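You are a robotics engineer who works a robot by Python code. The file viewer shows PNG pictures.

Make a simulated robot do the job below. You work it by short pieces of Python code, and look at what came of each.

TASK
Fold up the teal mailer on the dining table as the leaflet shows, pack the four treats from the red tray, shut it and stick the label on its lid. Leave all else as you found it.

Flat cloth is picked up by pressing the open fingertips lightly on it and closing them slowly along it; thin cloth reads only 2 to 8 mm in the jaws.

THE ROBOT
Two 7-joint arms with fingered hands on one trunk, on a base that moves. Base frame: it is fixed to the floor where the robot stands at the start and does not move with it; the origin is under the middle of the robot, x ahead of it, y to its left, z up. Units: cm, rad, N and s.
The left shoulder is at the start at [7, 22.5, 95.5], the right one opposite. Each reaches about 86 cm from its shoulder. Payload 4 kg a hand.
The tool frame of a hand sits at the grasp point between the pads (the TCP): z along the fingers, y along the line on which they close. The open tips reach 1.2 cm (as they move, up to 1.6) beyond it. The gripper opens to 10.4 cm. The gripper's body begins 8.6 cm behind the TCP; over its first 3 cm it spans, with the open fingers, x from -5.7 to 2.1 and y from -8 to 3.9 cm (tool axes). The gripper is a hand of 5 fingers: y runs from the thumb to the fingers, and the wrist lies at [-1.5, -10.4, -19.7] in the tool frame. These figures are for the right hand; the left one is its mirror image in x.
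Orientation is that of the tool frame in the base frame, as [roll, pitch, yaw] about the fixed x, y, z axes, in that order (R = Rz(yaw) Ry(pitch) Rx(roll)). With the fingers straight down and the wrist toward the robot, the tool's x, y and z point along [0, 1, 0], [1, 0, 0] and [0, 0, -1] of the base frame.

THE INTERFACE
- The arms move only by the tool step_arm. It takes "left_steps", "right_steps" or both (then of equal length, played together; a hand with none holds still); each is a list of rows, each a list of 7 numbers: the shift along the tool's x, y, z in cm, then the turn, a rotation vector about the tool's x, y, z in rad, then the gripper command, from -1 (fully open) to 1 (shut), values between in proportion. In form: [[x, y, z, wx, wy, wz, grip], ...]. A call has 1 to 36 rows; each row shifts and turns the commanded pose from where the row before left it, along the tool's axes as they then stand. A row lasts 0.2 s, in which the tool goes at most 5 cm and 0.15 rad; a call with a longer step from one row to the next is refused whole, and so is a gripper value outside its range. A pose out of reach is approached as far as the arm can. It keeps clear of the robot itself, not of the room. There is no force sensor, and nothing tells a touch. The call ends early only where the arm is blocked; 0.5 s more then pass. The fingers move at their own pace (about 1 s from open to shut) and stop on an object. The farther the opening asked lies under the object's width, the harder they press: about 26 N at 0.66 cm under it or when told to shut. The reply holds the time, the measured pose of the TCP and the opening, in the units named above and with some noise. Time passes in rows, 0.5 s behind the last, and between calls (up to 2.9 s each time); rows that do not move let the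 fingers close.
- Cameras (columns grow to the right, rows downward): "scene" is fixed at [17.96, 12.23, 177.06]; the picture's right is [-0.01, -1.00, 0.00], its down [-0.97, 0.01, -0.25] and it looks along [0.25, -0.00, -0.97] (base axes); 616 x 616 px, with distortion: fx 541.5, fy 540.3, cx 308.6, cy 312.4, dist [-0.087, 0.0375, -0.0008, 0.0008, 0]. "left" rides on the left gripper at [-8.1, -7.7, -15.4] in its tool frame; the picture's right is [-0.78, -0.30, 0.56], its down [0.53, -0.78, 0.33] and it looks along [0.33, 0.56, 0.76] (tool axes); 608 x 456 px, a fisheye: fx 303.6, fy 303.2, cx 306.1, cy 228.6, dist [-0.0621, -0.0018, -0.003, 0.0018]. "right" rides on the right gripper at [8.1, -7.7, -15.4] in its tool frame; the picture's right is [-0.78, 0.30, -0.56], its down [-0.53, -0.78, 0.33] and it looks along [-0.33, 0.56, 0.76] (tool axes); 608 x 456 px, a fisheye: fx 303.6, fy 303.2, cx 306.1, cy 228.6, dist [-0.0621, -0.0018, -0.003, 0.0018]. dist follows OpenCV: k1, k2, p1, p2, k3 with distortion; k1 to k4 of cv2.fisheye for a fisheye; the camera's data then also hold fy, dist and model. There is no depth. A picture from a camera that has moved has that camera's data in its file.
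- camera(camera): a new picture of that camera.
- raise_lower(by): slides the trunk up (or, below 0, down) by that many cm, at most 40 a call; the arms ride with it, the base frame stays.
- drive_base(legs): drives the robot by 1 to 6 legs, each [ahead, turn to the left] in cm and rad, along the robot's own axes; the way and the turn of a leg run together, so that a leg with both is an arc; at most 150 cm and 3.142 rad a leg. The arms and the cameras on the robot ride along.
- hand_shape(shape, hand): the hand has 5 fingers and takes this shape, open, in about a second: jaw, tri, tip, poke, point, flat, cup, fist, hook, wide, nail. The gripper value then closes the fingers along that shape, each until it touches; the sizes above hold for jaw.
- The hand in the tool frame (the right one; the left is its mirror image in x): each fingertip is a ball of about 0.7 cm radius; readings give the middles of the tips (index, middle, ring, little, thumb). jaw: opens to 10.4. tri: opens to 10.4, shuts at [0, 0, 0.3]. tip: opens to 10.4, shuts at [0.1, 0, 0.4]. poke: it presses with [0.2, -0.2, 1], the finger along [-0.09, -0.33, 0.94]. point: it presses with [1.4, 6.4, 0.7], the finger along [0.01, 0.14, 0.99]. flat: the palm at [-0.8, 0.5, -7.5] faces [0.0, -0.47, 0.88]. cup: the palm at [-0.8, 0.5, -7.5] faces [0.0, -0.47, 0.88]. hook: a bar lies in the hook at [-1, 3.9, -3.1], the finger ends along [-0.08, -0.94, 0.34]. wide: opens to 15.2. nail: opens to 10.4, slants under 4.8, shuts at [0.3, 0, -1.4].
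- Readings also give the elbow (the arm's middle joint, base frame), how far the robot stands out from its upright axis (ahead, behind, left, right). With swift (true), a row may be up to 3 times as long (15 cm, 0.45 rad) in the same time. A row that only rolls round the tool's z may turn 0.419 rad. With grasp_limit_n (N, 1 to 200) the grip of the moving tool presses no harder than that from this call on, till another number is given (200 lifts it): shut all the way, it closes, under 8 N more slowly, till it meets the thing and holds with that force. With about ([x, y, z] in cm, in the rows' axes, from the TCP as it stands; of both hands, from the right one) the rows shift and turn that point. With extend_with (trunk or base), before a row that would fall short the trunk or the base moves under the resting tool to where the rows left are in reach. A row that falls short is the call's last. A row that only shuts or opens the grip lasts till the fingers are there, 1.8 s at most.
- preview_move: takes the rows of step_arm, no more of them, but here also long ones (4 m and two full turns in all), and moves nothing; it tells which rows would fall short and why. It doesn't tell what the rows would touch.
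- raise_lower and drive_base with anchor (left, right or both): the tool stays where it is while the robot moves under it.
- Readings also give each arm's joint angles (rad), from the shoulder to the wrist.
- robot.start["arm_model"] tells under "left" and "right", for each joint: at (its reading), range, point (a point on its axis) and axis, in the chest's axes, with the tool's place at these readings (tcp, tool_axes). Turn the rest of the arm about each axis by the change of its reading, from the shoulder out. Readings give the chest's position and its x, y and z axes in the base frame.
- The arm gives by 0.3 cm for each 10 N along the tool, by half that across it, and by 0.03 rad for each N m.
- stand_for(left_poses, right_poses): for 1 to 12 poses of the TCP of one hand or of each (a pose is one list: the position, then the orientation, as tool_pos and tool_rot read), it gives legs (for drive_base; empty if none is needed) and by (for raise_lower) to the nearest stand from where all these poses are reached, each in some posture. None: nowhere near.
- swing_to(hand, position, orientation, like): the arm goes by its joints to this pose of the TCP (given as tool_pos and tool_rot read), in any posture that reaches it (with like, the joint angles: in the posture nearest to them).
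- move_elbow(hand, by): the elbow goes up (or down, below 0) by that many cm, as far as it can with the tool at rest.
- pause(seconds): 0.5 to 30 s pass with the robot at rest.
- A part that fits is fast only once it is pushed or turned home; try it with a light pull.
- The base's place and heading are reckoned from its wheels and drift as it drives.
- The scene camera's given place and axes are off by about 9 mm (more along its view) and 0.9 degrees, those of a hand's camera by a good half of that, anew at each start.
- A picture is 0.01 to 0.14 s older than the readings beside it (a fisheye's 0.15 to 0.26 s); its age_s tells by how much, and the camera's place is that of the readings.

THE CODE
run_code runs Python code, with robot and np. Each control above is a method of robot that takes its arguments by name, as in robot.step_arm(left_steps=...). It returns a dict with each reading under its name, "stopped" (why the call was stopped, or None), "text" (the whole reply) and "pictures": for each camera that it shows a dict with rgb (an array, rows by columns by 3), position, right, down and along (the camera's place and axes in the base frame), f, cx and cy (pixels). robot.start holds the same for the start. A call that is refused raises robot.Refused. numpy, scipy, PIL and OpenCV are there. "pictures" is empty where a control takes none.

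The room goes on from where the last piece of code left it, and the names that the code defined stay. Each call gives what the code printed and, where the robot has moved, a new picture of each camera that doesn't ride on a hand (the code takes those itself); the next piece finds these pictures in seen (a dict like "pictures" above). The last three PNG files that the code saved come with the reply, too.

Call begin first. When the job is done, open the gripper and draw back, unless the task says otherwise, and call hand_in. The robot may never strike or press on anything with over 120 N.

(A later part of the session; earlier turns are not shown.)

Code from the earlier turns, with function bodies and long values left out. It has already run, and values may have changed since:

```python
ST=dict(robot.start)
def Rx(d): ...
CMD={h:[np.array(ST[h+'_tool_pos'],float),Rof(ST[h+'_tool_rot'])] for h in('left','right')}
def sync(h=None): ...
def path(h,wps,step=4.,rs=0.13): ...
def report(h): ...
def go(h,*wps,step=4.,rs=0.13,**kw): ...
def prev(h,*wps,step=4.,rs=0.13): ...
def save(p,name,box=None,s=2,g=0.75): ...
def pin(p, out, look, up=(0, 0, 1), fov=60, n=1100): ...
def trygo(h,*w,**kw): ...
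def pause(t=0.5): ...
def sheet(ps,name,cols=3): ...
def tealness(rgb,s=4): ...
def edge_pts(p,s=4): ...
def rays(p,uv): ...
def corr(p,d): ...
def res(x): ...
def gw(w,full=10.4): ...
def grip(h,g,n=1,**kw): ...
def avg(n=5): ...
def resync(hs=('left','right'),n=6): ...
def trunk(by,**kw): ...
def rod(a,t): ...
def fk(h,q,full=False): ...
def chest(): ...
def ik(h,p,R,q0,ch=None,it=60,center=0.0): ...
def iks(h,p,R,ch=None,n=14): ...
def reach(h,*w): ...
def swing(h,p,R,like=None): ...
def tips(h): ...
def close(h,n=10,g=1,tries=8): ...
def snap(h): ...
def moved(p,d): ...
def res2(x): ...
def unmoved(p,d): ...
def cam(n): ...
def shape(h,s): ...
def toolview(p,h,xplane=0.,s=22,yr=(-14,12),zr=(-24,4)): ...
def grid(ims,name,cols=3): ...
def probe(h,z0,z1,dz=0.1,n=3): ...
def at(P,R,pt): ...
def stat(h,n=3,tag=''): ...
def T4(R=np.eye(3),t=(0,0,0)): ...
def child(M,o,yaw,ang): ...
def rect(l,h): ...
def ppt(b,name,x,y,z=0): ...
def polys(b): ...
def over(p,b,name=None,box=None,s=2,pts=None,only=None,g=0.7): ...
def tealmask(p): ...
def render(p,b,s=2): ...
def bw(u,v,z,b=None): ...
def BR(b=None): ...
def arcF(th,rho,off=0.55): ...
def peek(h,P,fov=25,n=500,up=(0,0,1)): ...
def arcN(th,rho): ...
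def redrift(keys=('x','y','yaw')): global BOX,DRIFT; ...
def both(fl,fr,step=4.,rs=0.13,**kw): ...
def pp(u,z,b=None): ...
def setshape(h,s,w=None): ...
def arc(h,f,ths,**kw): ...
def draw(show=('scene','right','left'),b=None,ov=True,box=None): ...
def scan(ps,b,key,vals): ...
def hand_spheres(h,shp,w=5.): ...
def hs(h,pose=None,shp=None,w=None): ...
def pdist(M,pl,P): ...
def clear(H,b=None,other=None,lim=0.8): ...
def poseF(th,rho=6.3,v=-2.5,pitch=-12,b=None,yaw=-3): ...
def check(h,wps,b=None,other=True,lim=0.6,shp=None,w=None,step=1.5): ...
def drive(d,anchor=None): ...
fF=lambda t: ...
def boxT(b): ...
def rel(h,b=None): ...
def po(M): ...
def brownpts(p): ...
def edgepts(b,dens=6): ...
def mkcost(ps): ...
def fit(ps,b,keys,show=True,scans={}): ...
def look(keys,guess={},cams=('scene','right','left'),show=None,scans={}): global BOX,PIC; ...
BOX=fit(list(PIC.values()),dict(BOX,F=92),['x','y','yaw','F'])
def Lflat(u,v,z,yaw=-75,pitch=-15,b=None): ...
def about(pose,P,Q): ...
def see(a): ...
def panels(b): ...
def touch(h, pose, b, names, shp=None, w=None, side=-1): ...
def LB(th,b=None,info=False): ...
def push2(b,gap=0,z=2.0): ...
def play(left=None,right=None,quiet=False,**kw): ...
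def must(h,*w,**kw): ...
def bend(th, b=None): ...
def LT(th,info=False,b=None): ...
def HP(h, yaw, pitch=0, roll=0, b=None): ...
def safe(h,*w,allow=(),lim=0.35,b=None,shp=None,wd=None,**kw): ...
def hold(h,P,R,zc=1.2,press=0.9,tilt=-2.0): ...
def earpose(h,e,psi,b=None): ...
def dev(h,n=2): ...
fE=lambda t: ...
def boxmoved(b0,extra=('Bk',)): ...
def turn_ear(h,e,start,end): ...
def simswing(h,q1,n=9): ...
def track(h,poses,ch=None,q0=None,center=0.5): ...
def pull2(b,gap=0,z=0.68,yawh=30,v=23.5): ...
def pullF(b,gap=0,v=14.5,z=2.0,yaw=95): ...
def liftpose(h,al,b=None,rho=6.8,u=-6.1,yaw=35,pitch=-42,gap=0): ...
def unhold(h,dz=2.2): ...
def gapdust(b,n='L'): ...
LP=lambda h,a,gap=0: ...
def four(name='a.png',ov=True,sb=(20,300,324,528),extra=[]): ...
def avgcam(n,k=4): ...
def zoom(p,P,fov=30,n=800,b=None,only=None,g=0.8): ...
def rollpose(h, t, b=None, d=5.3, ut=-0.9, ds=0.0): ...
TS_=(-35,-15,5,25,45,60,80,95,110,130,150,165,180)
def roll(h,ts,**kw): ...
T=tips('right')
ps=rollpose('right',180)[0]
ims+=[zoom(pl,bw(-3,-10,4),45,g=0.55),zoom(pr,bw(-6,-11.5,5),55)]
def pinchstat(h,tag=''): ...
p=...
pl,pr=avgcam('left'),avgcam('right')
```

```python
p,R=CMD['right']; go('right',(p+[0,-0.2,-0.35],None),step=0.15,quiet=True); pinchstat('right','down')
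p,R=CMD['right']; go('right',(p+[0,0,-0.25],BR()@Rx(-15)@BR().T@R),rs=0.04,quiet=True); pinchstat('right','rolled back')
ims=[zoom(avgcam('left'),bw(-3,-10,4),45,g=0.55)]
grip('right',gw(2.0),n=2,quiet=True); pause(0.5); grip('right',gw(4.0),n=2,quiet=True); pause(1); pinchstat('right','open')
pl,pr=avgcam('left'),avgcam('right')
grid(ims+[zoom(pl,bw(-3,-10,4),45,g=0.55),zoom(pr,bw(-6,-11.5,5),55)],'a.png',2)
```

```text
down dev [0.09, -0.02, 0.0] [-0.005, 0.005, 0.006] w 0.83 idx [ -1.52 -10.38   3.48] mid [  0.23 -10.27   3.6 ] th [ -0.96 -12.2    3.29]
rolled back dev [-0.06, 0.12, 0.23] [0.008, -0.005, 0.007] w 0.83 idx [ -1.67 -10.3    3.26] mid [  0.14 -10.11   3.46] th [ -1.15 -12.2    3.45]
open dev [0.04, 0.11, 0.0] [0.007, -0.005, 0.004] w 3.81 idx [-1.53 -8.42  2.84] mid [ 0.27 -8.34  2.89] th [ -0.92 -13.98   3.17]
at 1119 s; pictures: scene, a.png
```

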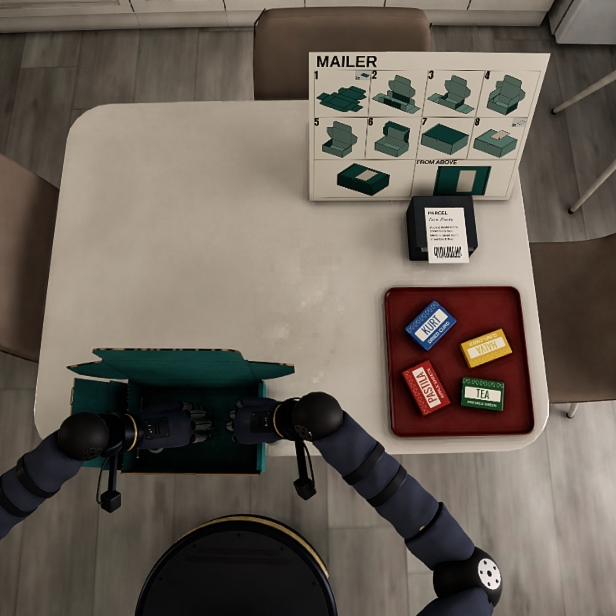

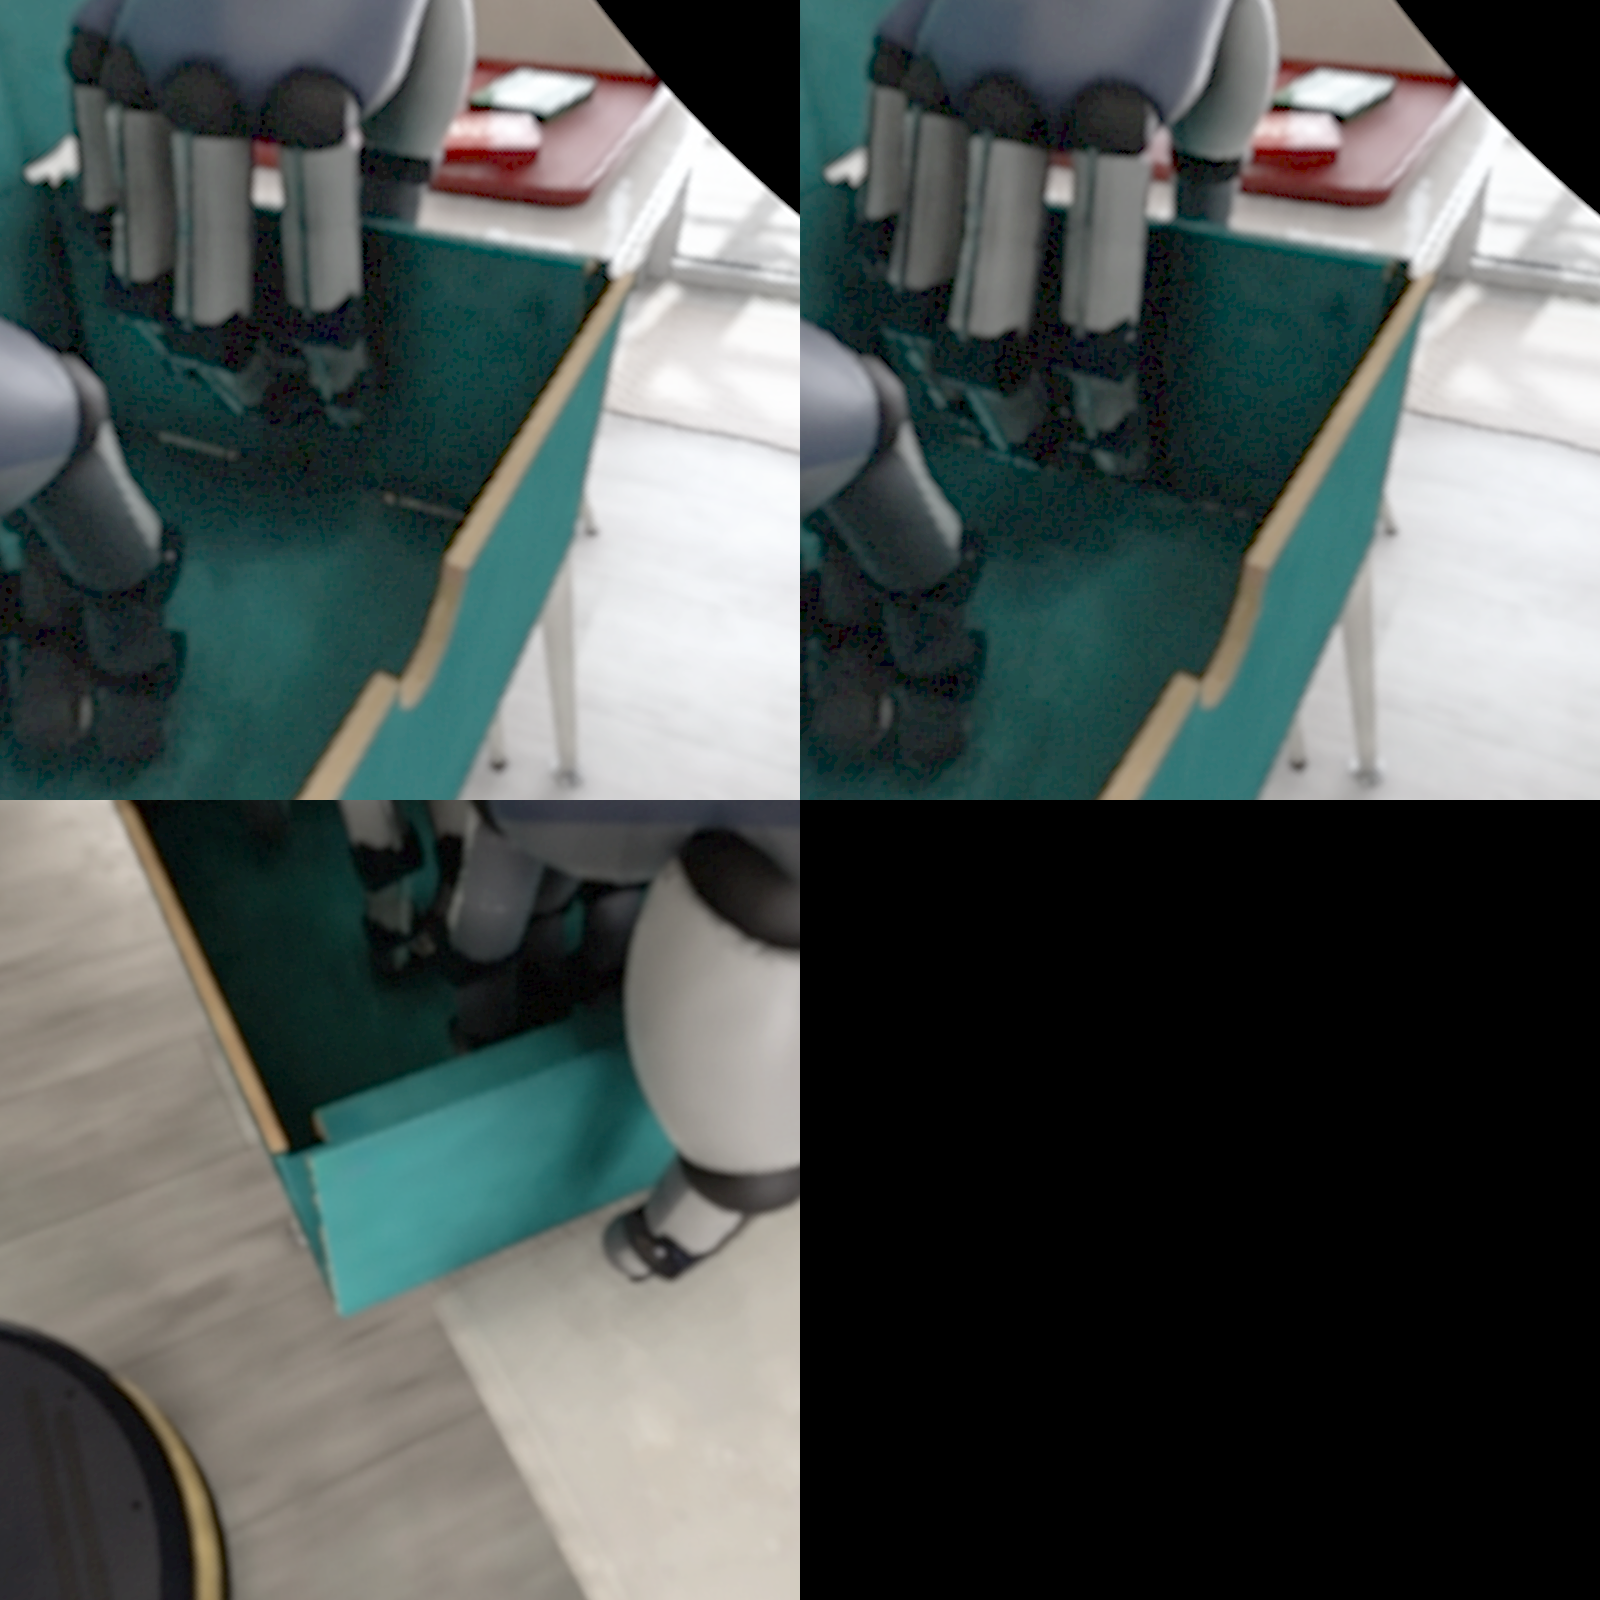

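```python
p,R=CMD['right']
safe('right',(p+[0,0,8],None),(bw(-6,-20,16),HP('right',80,-15)),quiet=True); pause(0.5)
look(['x','y','yaw','sR','F','Bk'])
pl,pr=avgcam('left',6),avgcam('right')
grid([zoom(pl,bw(0,-11,2),40,g=0.5),zoom(pl,bw(0,-11,2),40,g=0.5,b=BOX,only=('iR','sR','base')),zoom(pr,bw(0,-11.5,5),55),over(avgcam('scene'),None,None,(150,330,310,490),5)],'a.png',2)
```

```text
{'x': 22.67, 'y': 31.16, 'yaw': 0.61, 'sR': 94.56, 'F': 86.63, 'Bk': 85.57} 4932
at 1121 s; pictures: scene, a.png
```

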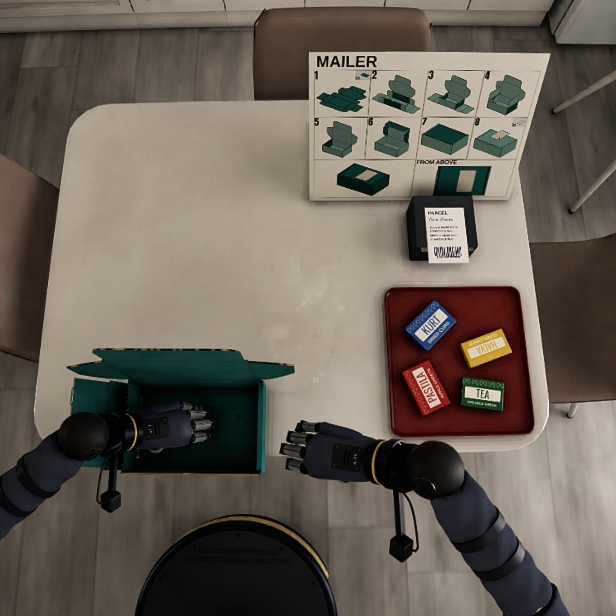

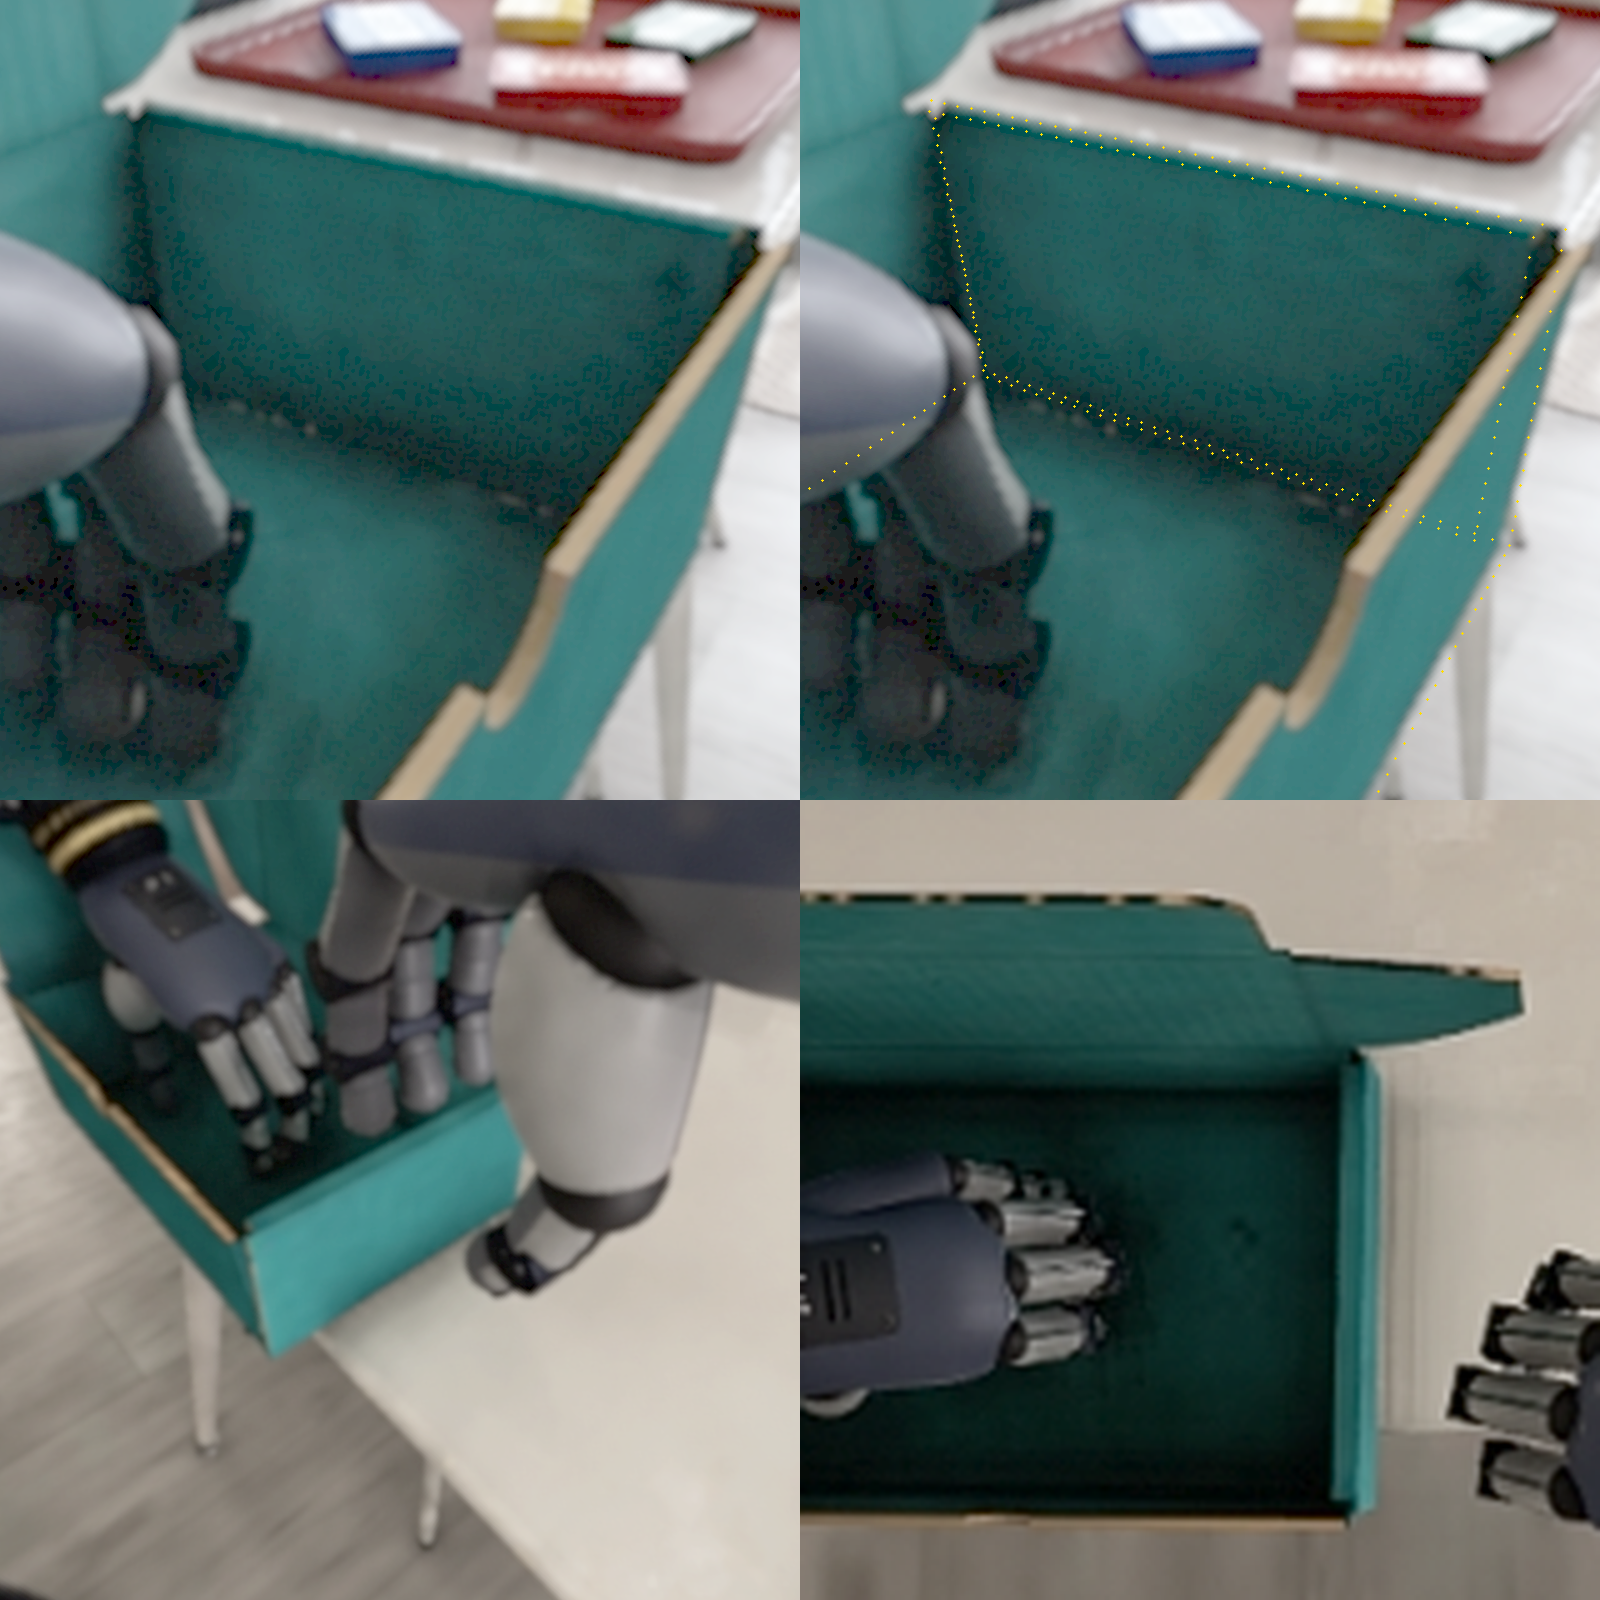

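```python
BOX.update(sR=90,iR=180)
unhold('left'); p,R=CMD['left']
safe('left',(p+[0,0,15],None),(bw(-1,22,21),HP('left',88,-25)),quiet=True,allow=('base',))
grip('right',gw(7.0),n=2,quiet=True,grasp_limit_n=200)
look(['x','y','yaw'])
safe('right',(bw(-1.8,-3.3,14),HP('right',78)),(bw(-1.8,-3.3,3),HP('right',78)),quiet=True)
hold('right',bw(-1.8,-3.3,0),HP('right',78))
look(['x','y','yaw','sL','iL']); Be=dict(BOX)
ps=rollpose('left',-30)[0]
w=[(ps[0]+[0,4,6],ps[1]),(ps[0]+[0,1,0],ps[1])]
print(check('left',w),reach('left',*w,*[rollpose('left',t)[0][:2] for t in TS_]))
q=pin(cam('left'),'b.png',[25,75,80],fov=100,n=900)
four()
```

```text
{'x': 22.72, 'y': 31.31, 'yaw': 0.54} 4470
hold right d [0.09 0.03 1.04] e [0.017, -0.004, -0.001]
hold right d [0.07 0.05 0.95] e [0.007, -0.001, 0.002]
{'x': 22.6, 'y': 31.13, 'yaw': 0.37, 'sL': 62.38, 'iL': 7.1} 4952
{} (True, 'every row is in reach')
at 1134 s; pictures: scene, b.png, a.png
```

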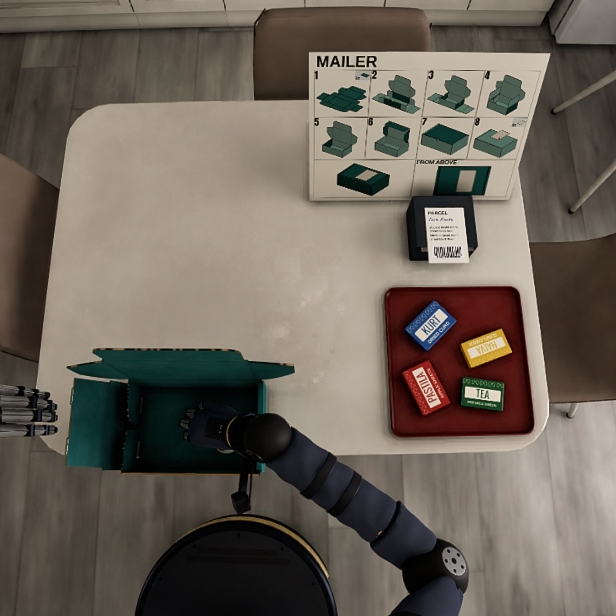

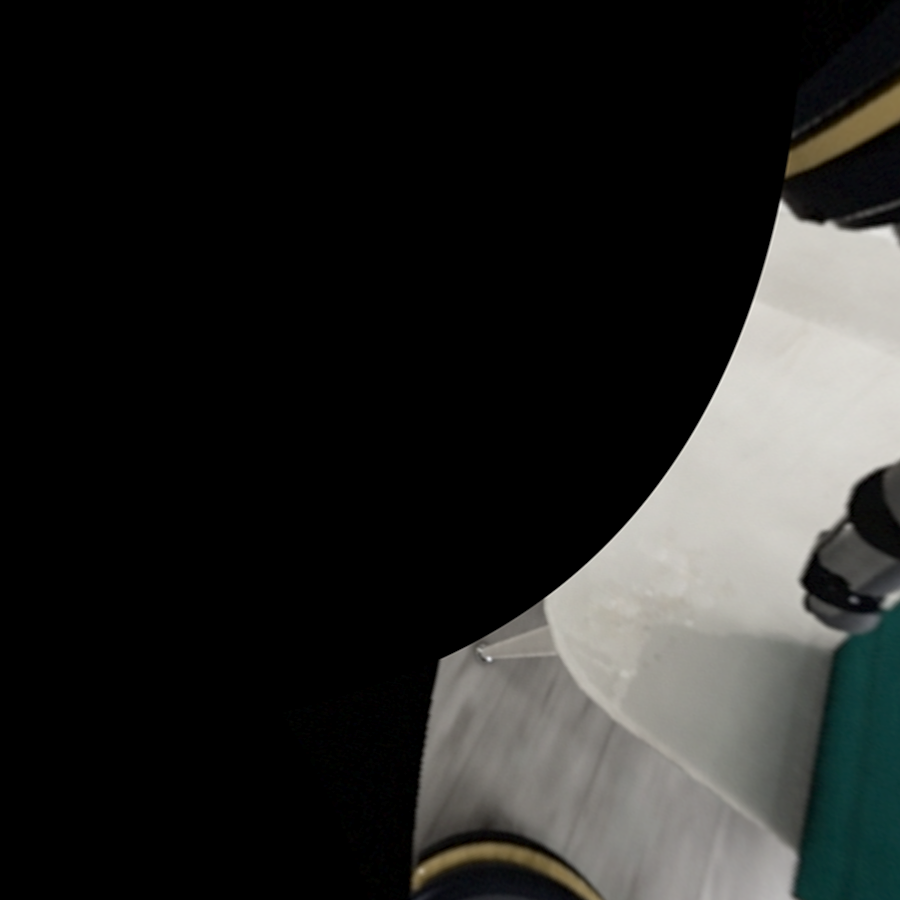

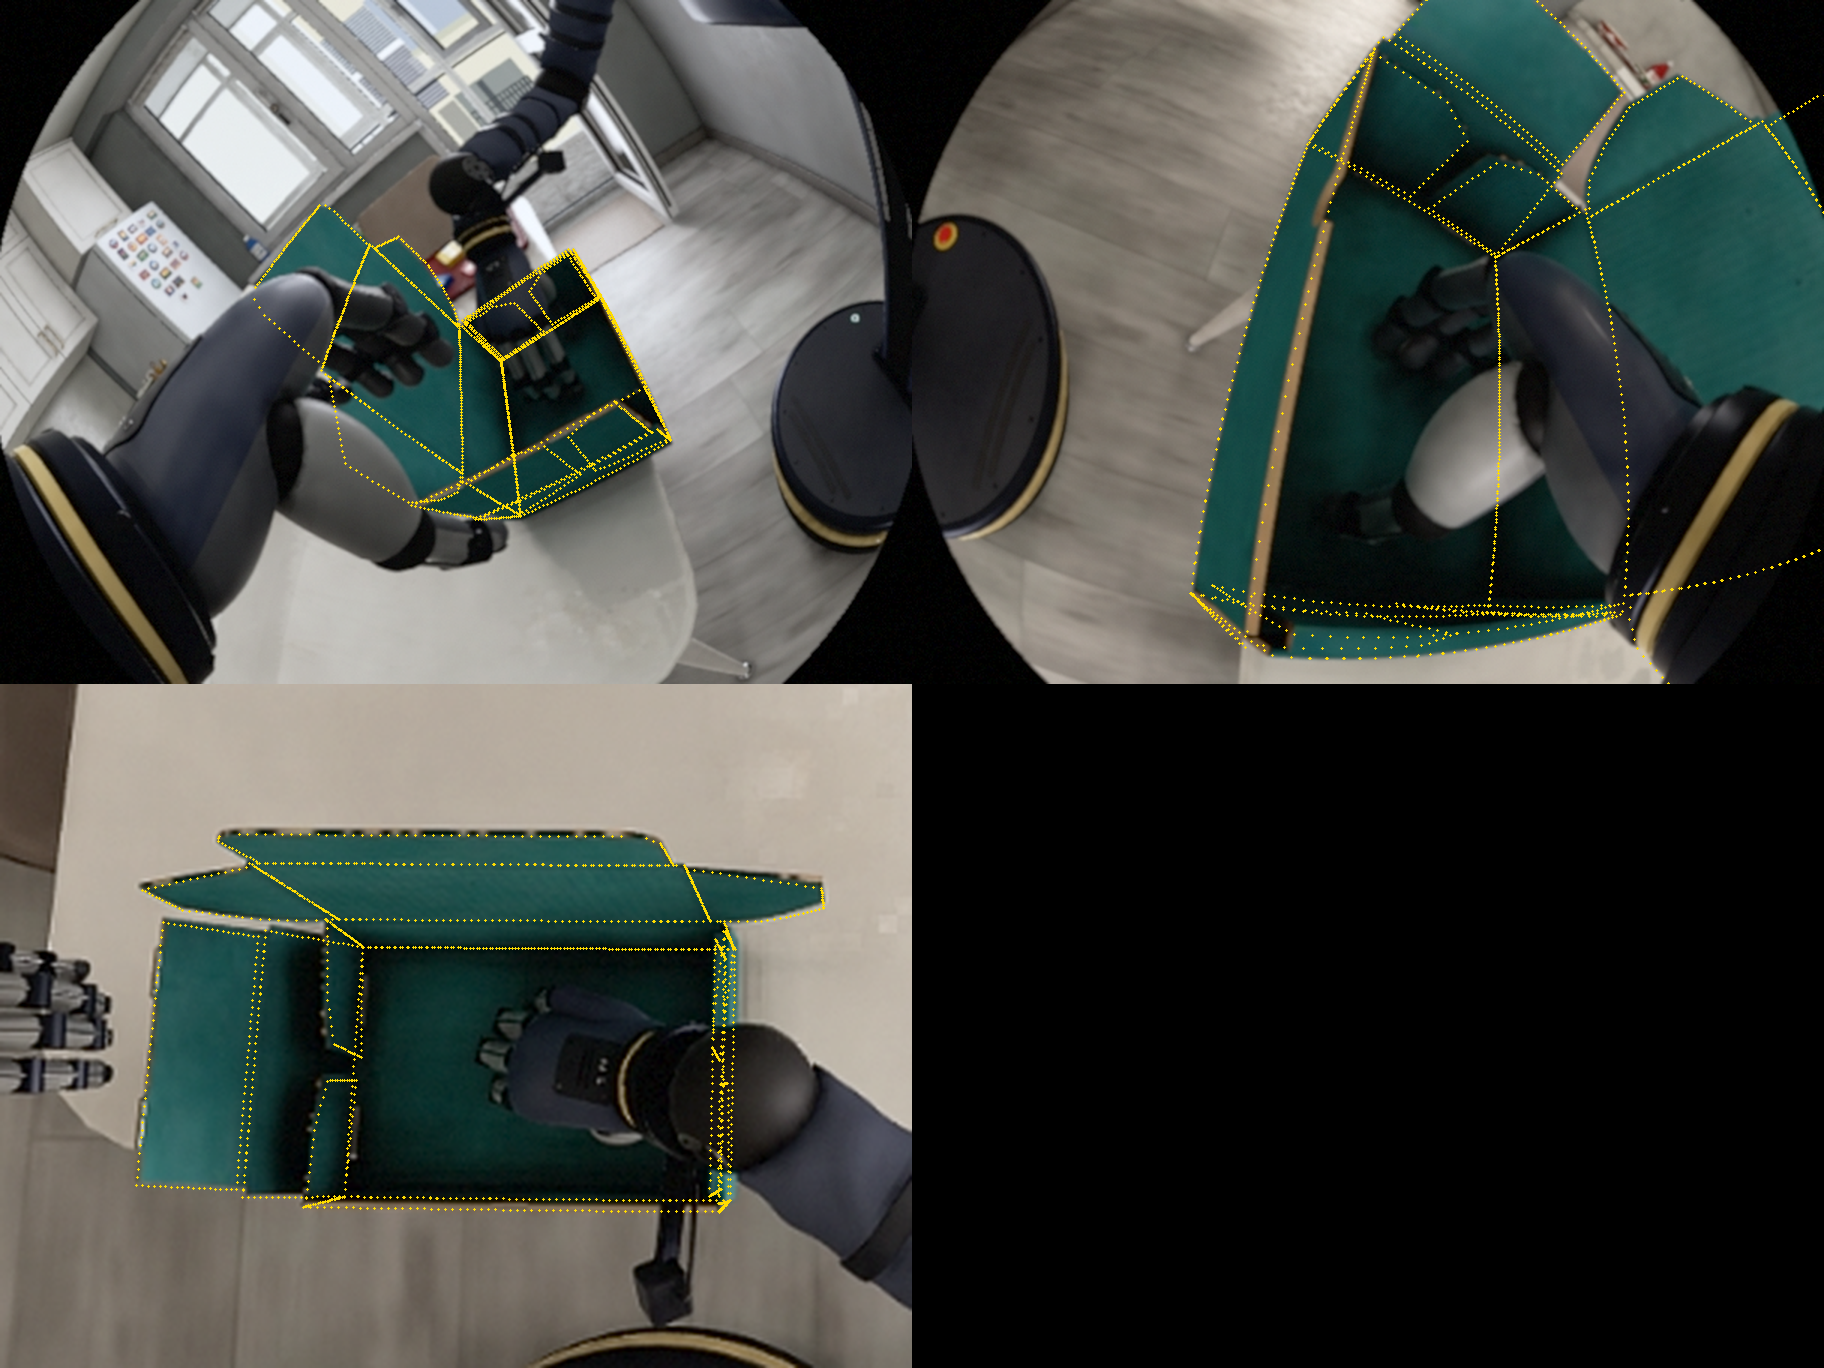

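```python
Be['y']=31.2; print(gapdust(BOX,'L'))
ps=rollpose('left',-30)[0]
safe('left',(ps[0]+[0,4,6],ps[1]),(ps[0]+[0,1,0],ps[1])); print(ST['left_fingertips'])
roll('left',np.arange(-30,26,2.5))
look(['x','y','yaw','sL','iL'],{'sL':86,'iL':33},scans={'iL':np.arange(0,50,4.)})
assert abs(BOX['yaw']-Be['yaw'])<1.5 and BOX['sL']>78
roll('left',np.arange(28,61,4.))
look(['x','y','yaw','iL'],{'sL':90,'iL':60},scans={'iL':np.arange(30,80,4.)})
roll('left',np.r_[np.arange(64,93,4.),95])
look(['x','y','yaw','iL'],{'sL':90,'iL':95},scans={'iL':np.arange(70,110,4.)}); four(ov=False)
```

```text
0.6256050452127065
left pos [21.43 54.8  83.47] err [-0.12  0.03 -0.04] rerr [-0.002, -0.0, 0.006] w 7.08 q [ 0.36  0.65 -0.17  1.14  2.21 -1.69 -1.66] elb [-7.46 71.7  91.54]
[[-0.59, 4.22, 0.43], [1.11, 4.12, 0.41], [2.68, 4.3, 0.01], [4.34, 4.39, -1.26], [0.01, -4.29, 0.34]]
t 25.0 (0.13259657582805526, [-0.04, 0.11, -0.06], [-0.003, -0.001, -0.002]) w 7.11 [[4.28, 0.37], [4.12, 0.41], [4.3, 0.01], [-4.29, 0.34]]
{'x': 22.66, 'y': 31.21, 'yaw': 0.58, 'sL': 87.8, 'iL': 35.37} 5333
t 60.0 (0.11786412420712968, [-0.12, -0.02, -0.01], [-0.005, -0.003, -0.0]) w 7.12 [[4.17, 0.51], [4.24, 0.4], [4.3, 0.01], [-4.29, 0.34]]
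{'x': 22.65, 'y': 31.21, 'yaw': 0.48, 'iL': 63.4} 5116
t 95.0 (0.2863922189380823, [0.17, 0.12, 0.19], [0.011, -0.004, 0.005]) w 7.14 [[4.17, 0.51], [4.28, 0.44], [4.3, 0.01], [-4.43, 0.32]]
{'x': 22.61, 'y': 31.24, 'yaw': 0.65, 'iL': 91.66} 5219
at 1149 s; pictures: scene, a.png
```

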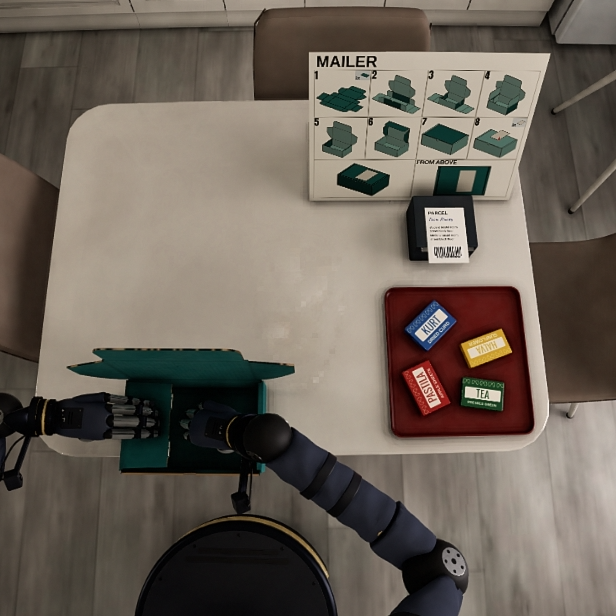

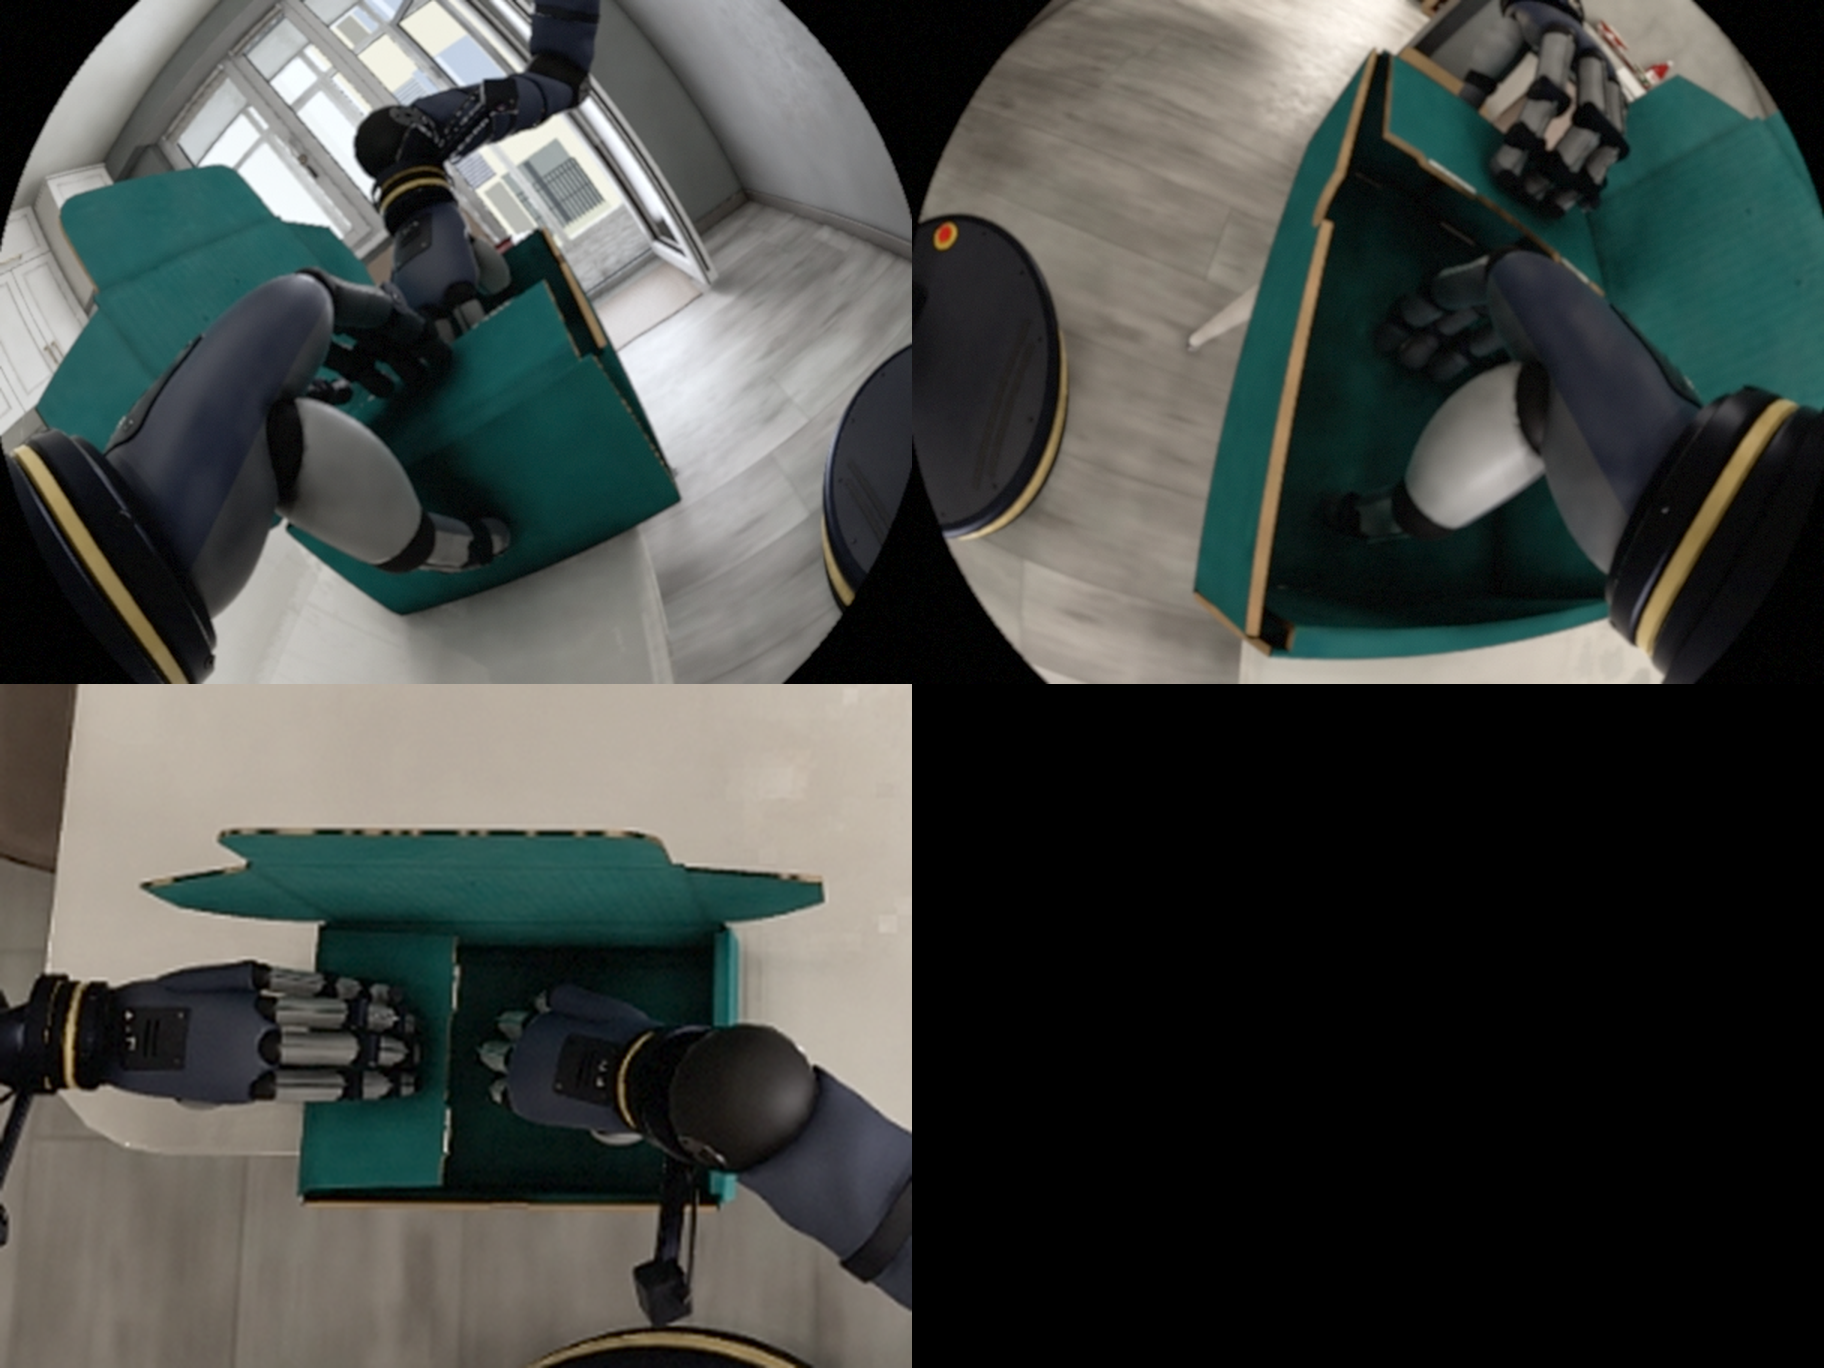

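```python
roll('left',[103,110,116,122,128,133],ds=-0.15)
pinchstat('left','133')
assert dev('left')[0]<0.5
roll('left',[138,143,148,153,158,163],ds=-0.1); pinchstat('left','163')
BOX.update(sL=90,iL=163)
pl,pr=avgcam('left'),avgcam('right')
grid([zoom(pr,bw(-3,10,4),45,g=0.55),zoom(pl,bw(-6,11.5,5),55)],'a.png',2)
```

```text
t 133 (0.11437701692242683, [-0.06, -0.01, 0.1], [0.0, -0.008, 0.006]) w 4.79 [[3.12, 0.33], [3.05, 0.38], [2.74, 0.12], [-3.27, 0.33]]
133 dev [-0.07, -0.01, 0.11] [0.0, -0.008, 0.006] w 4.79 idx [-1.5   6.93  5.42] mid [0.19 6.99 5.36] th [-0.95 12.97  3.33]
t 163 (0.21375543690658283, [0.04, 0.2, 0.05], [0.004, -0.002, 0.005]) w 2.38 [[1.6, 0.29], [1.69, 0.3], [1.81, -0.06], [-1.9, 0.2]]
163 dev [-0.07, 0.18, 0.13] [0.003, -0.003, 0.003] w 2.4 idx [-1.55  9.48  3.57] mid [0.14 9.37 3.46] th [-1.02 13.01  3.26]
at 1158 s; pictures: scene, a.png
```

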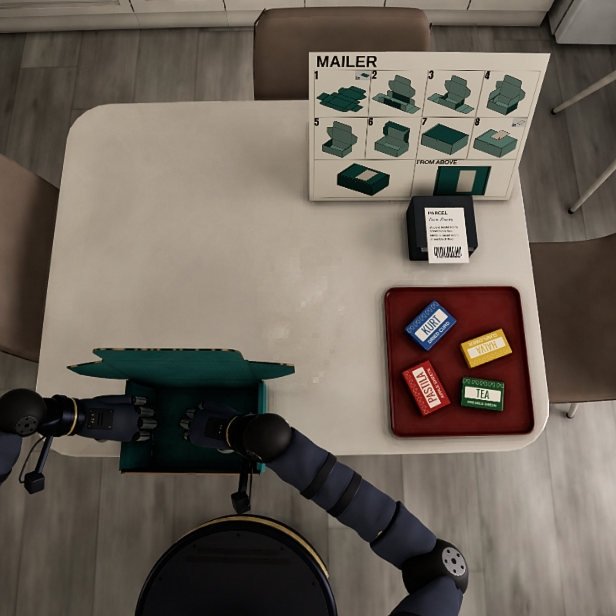

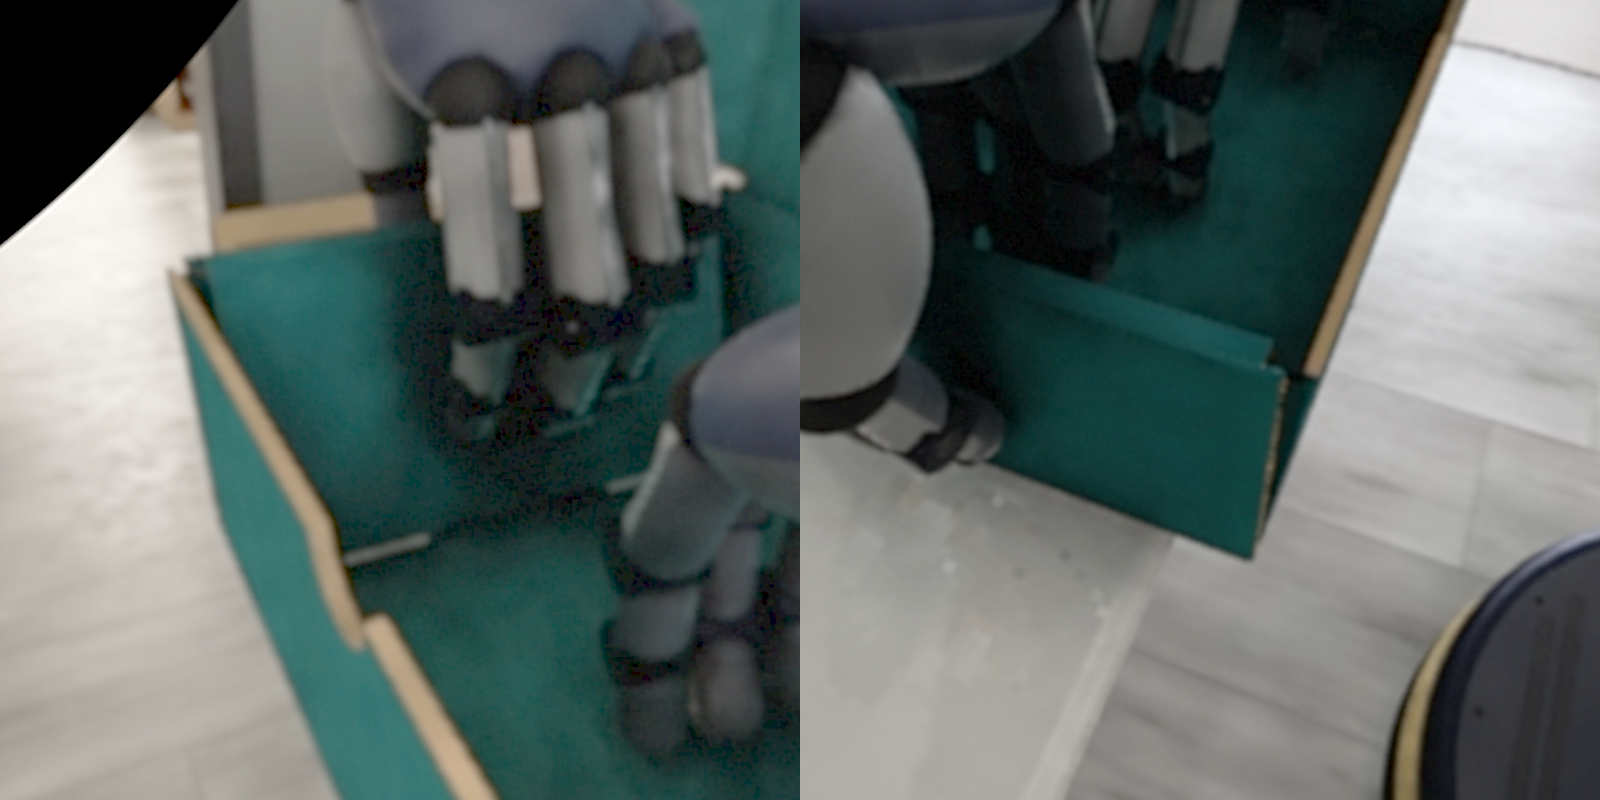

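```python
for k,(w_,dy) in enumerate(((1.7,0.3),(1.1,0.25),(0.5,0.2),(0.0,0.1))):
    p,R=CMD['left']; go('left',(p+[0,dy,0.06],BR()@Rx(-3)@BR().T@R,gw(w_)),rs=0.06,quiet=True,grasp_limit_n=200); pinchstat('left','step %d'%k)
pause(1); pinchstat('left','end')
pl,pr=avgcam('left'),avgcam('right')
grid([zoom(pr,bw(-3,10,4),45,g=0.55),zoom(pl,bw(-6,11.5,5),55)],'a.png',2)
```

```text
step 0 dev [-0.08, 0.13, 0.15] [0.002, -0.001, 0.002] w 2.08 idx [-1.54  9.88  3.55] mid [0.11 9.72 3.66] th [-0.96 13.09  3.32]
step 1 dev [-0.03, 0.04, 0.1] [0.006, -0.002, -0.002] w 1.73 idx [-1.48  9.91  3.63] mid [0.26 9.92 3.73] th [-0.86 13.02  3.24]
step 2 dev [0.12, -0.04, -0.02] [0.006, -0.006, -0.0] w 1.65 idx [-1.37 10.14  3.75] mid [ 0.35 10.23  3.73] th [-0.76 12.95  3.2 ]
step 3 dev [0.07, -0.0, -0.11] [0.003, -0.003, 0.0] w 1.56 idx [-1.37 10.46  3.65] mid [ 0.3  10.41  3.82] th [-0.78 12.97  3.1 ]
end dev [0.07, 0.01, -0.11] [0.003, -0.003, 0.0] w 1.52 idx [-1.29 10.67  3.7 ] mid [ 0.38 10.55  3.73] th [-0.79 12.98  3.1 ]
at 1167 s; pictures: scene, a.png
```

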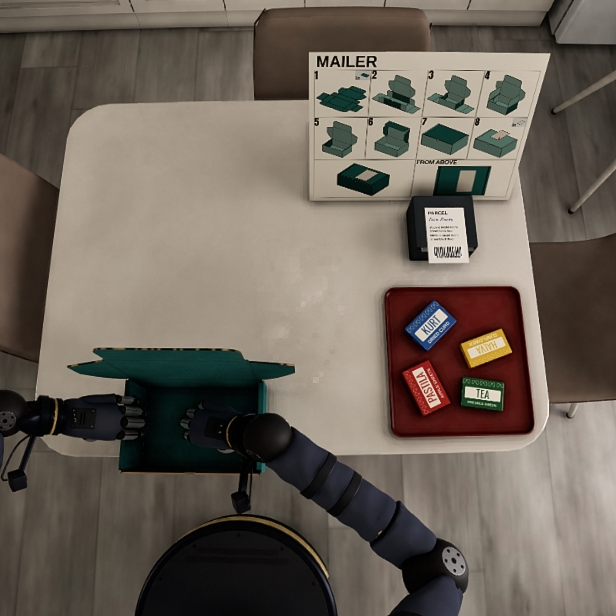

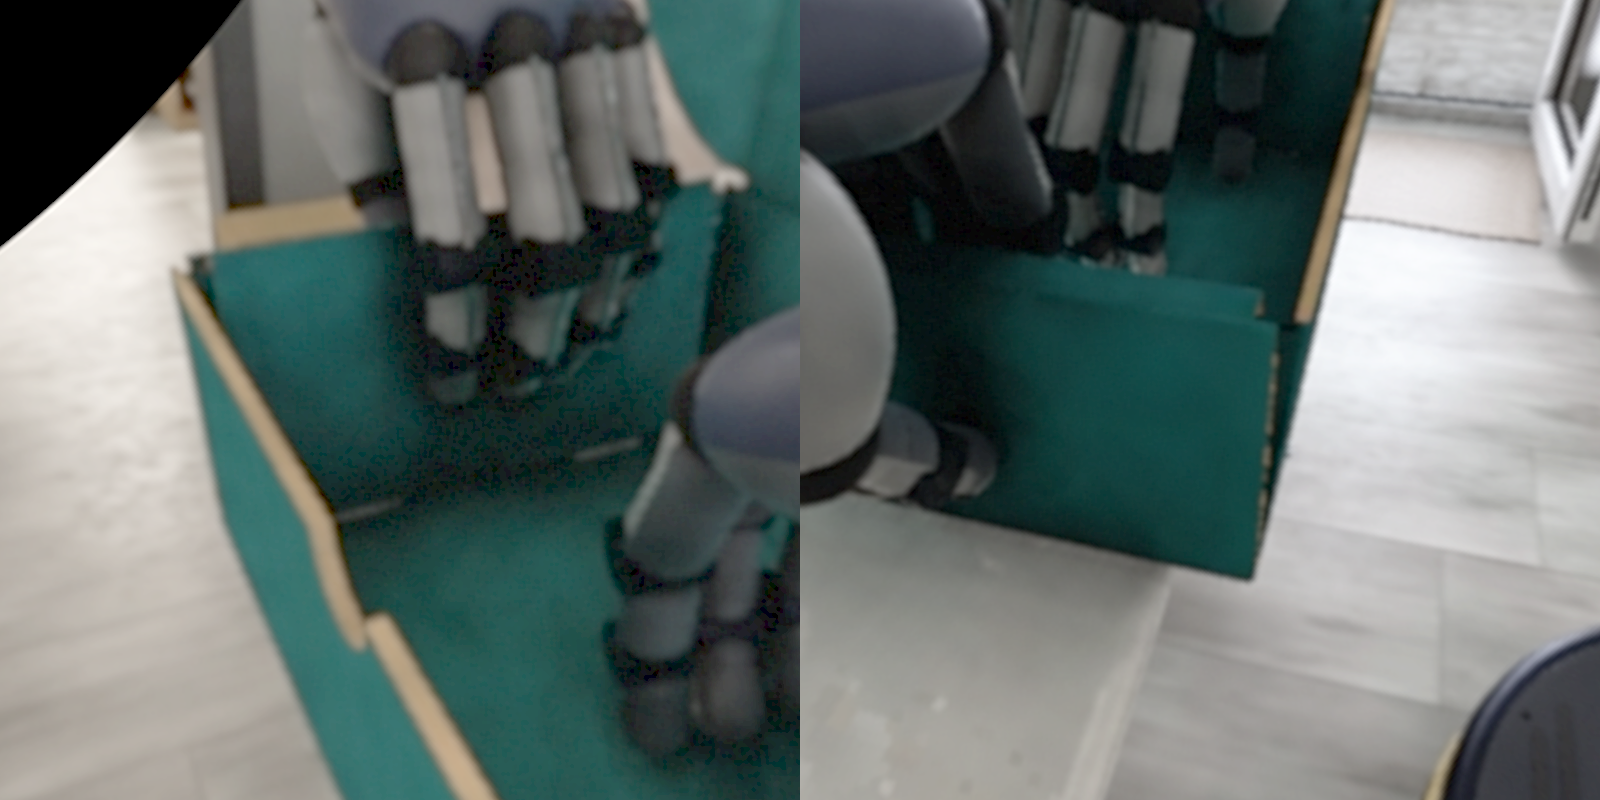

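```python
for k in range(3):
    p,R=CMD['left']; go('left',(p+[0,0.08,0.05],BR()@Rx(-2)@BR().T@R),rs=0.06,quiet=True); pause(1); pinchstat('left','step %d'%k)
    T=tips('left'); 
    if T[4,1]-T[:2,1].mean()<1.95: break
pl,pr=avgcam('left'),avgcam('right')
grid([zoom(pr,bw(-3,10,4),45,g=0.55),zoom(pl,bw(-6,11.5,5),55)],'a.png',2)
```

```text
step 0 dev [-0.0, 0.21, -0.12] [0.004, 0.003, -0.009] w 0.85 idx [-1.36 11.15  3.69] mid [ 0.25 11.04  3.79] th [-0.82 13.05  3.13]
step 1 dev [-0.07, 0.02, -0.17] [0.005, 0.004, -0.011] w 0.78 idx [-1.49 11.04  3.75] mid [ 0.21 11.05  3.78] th [-0.9  12.97  3.08]
at 1172 s; pictures: scene, a.png
```

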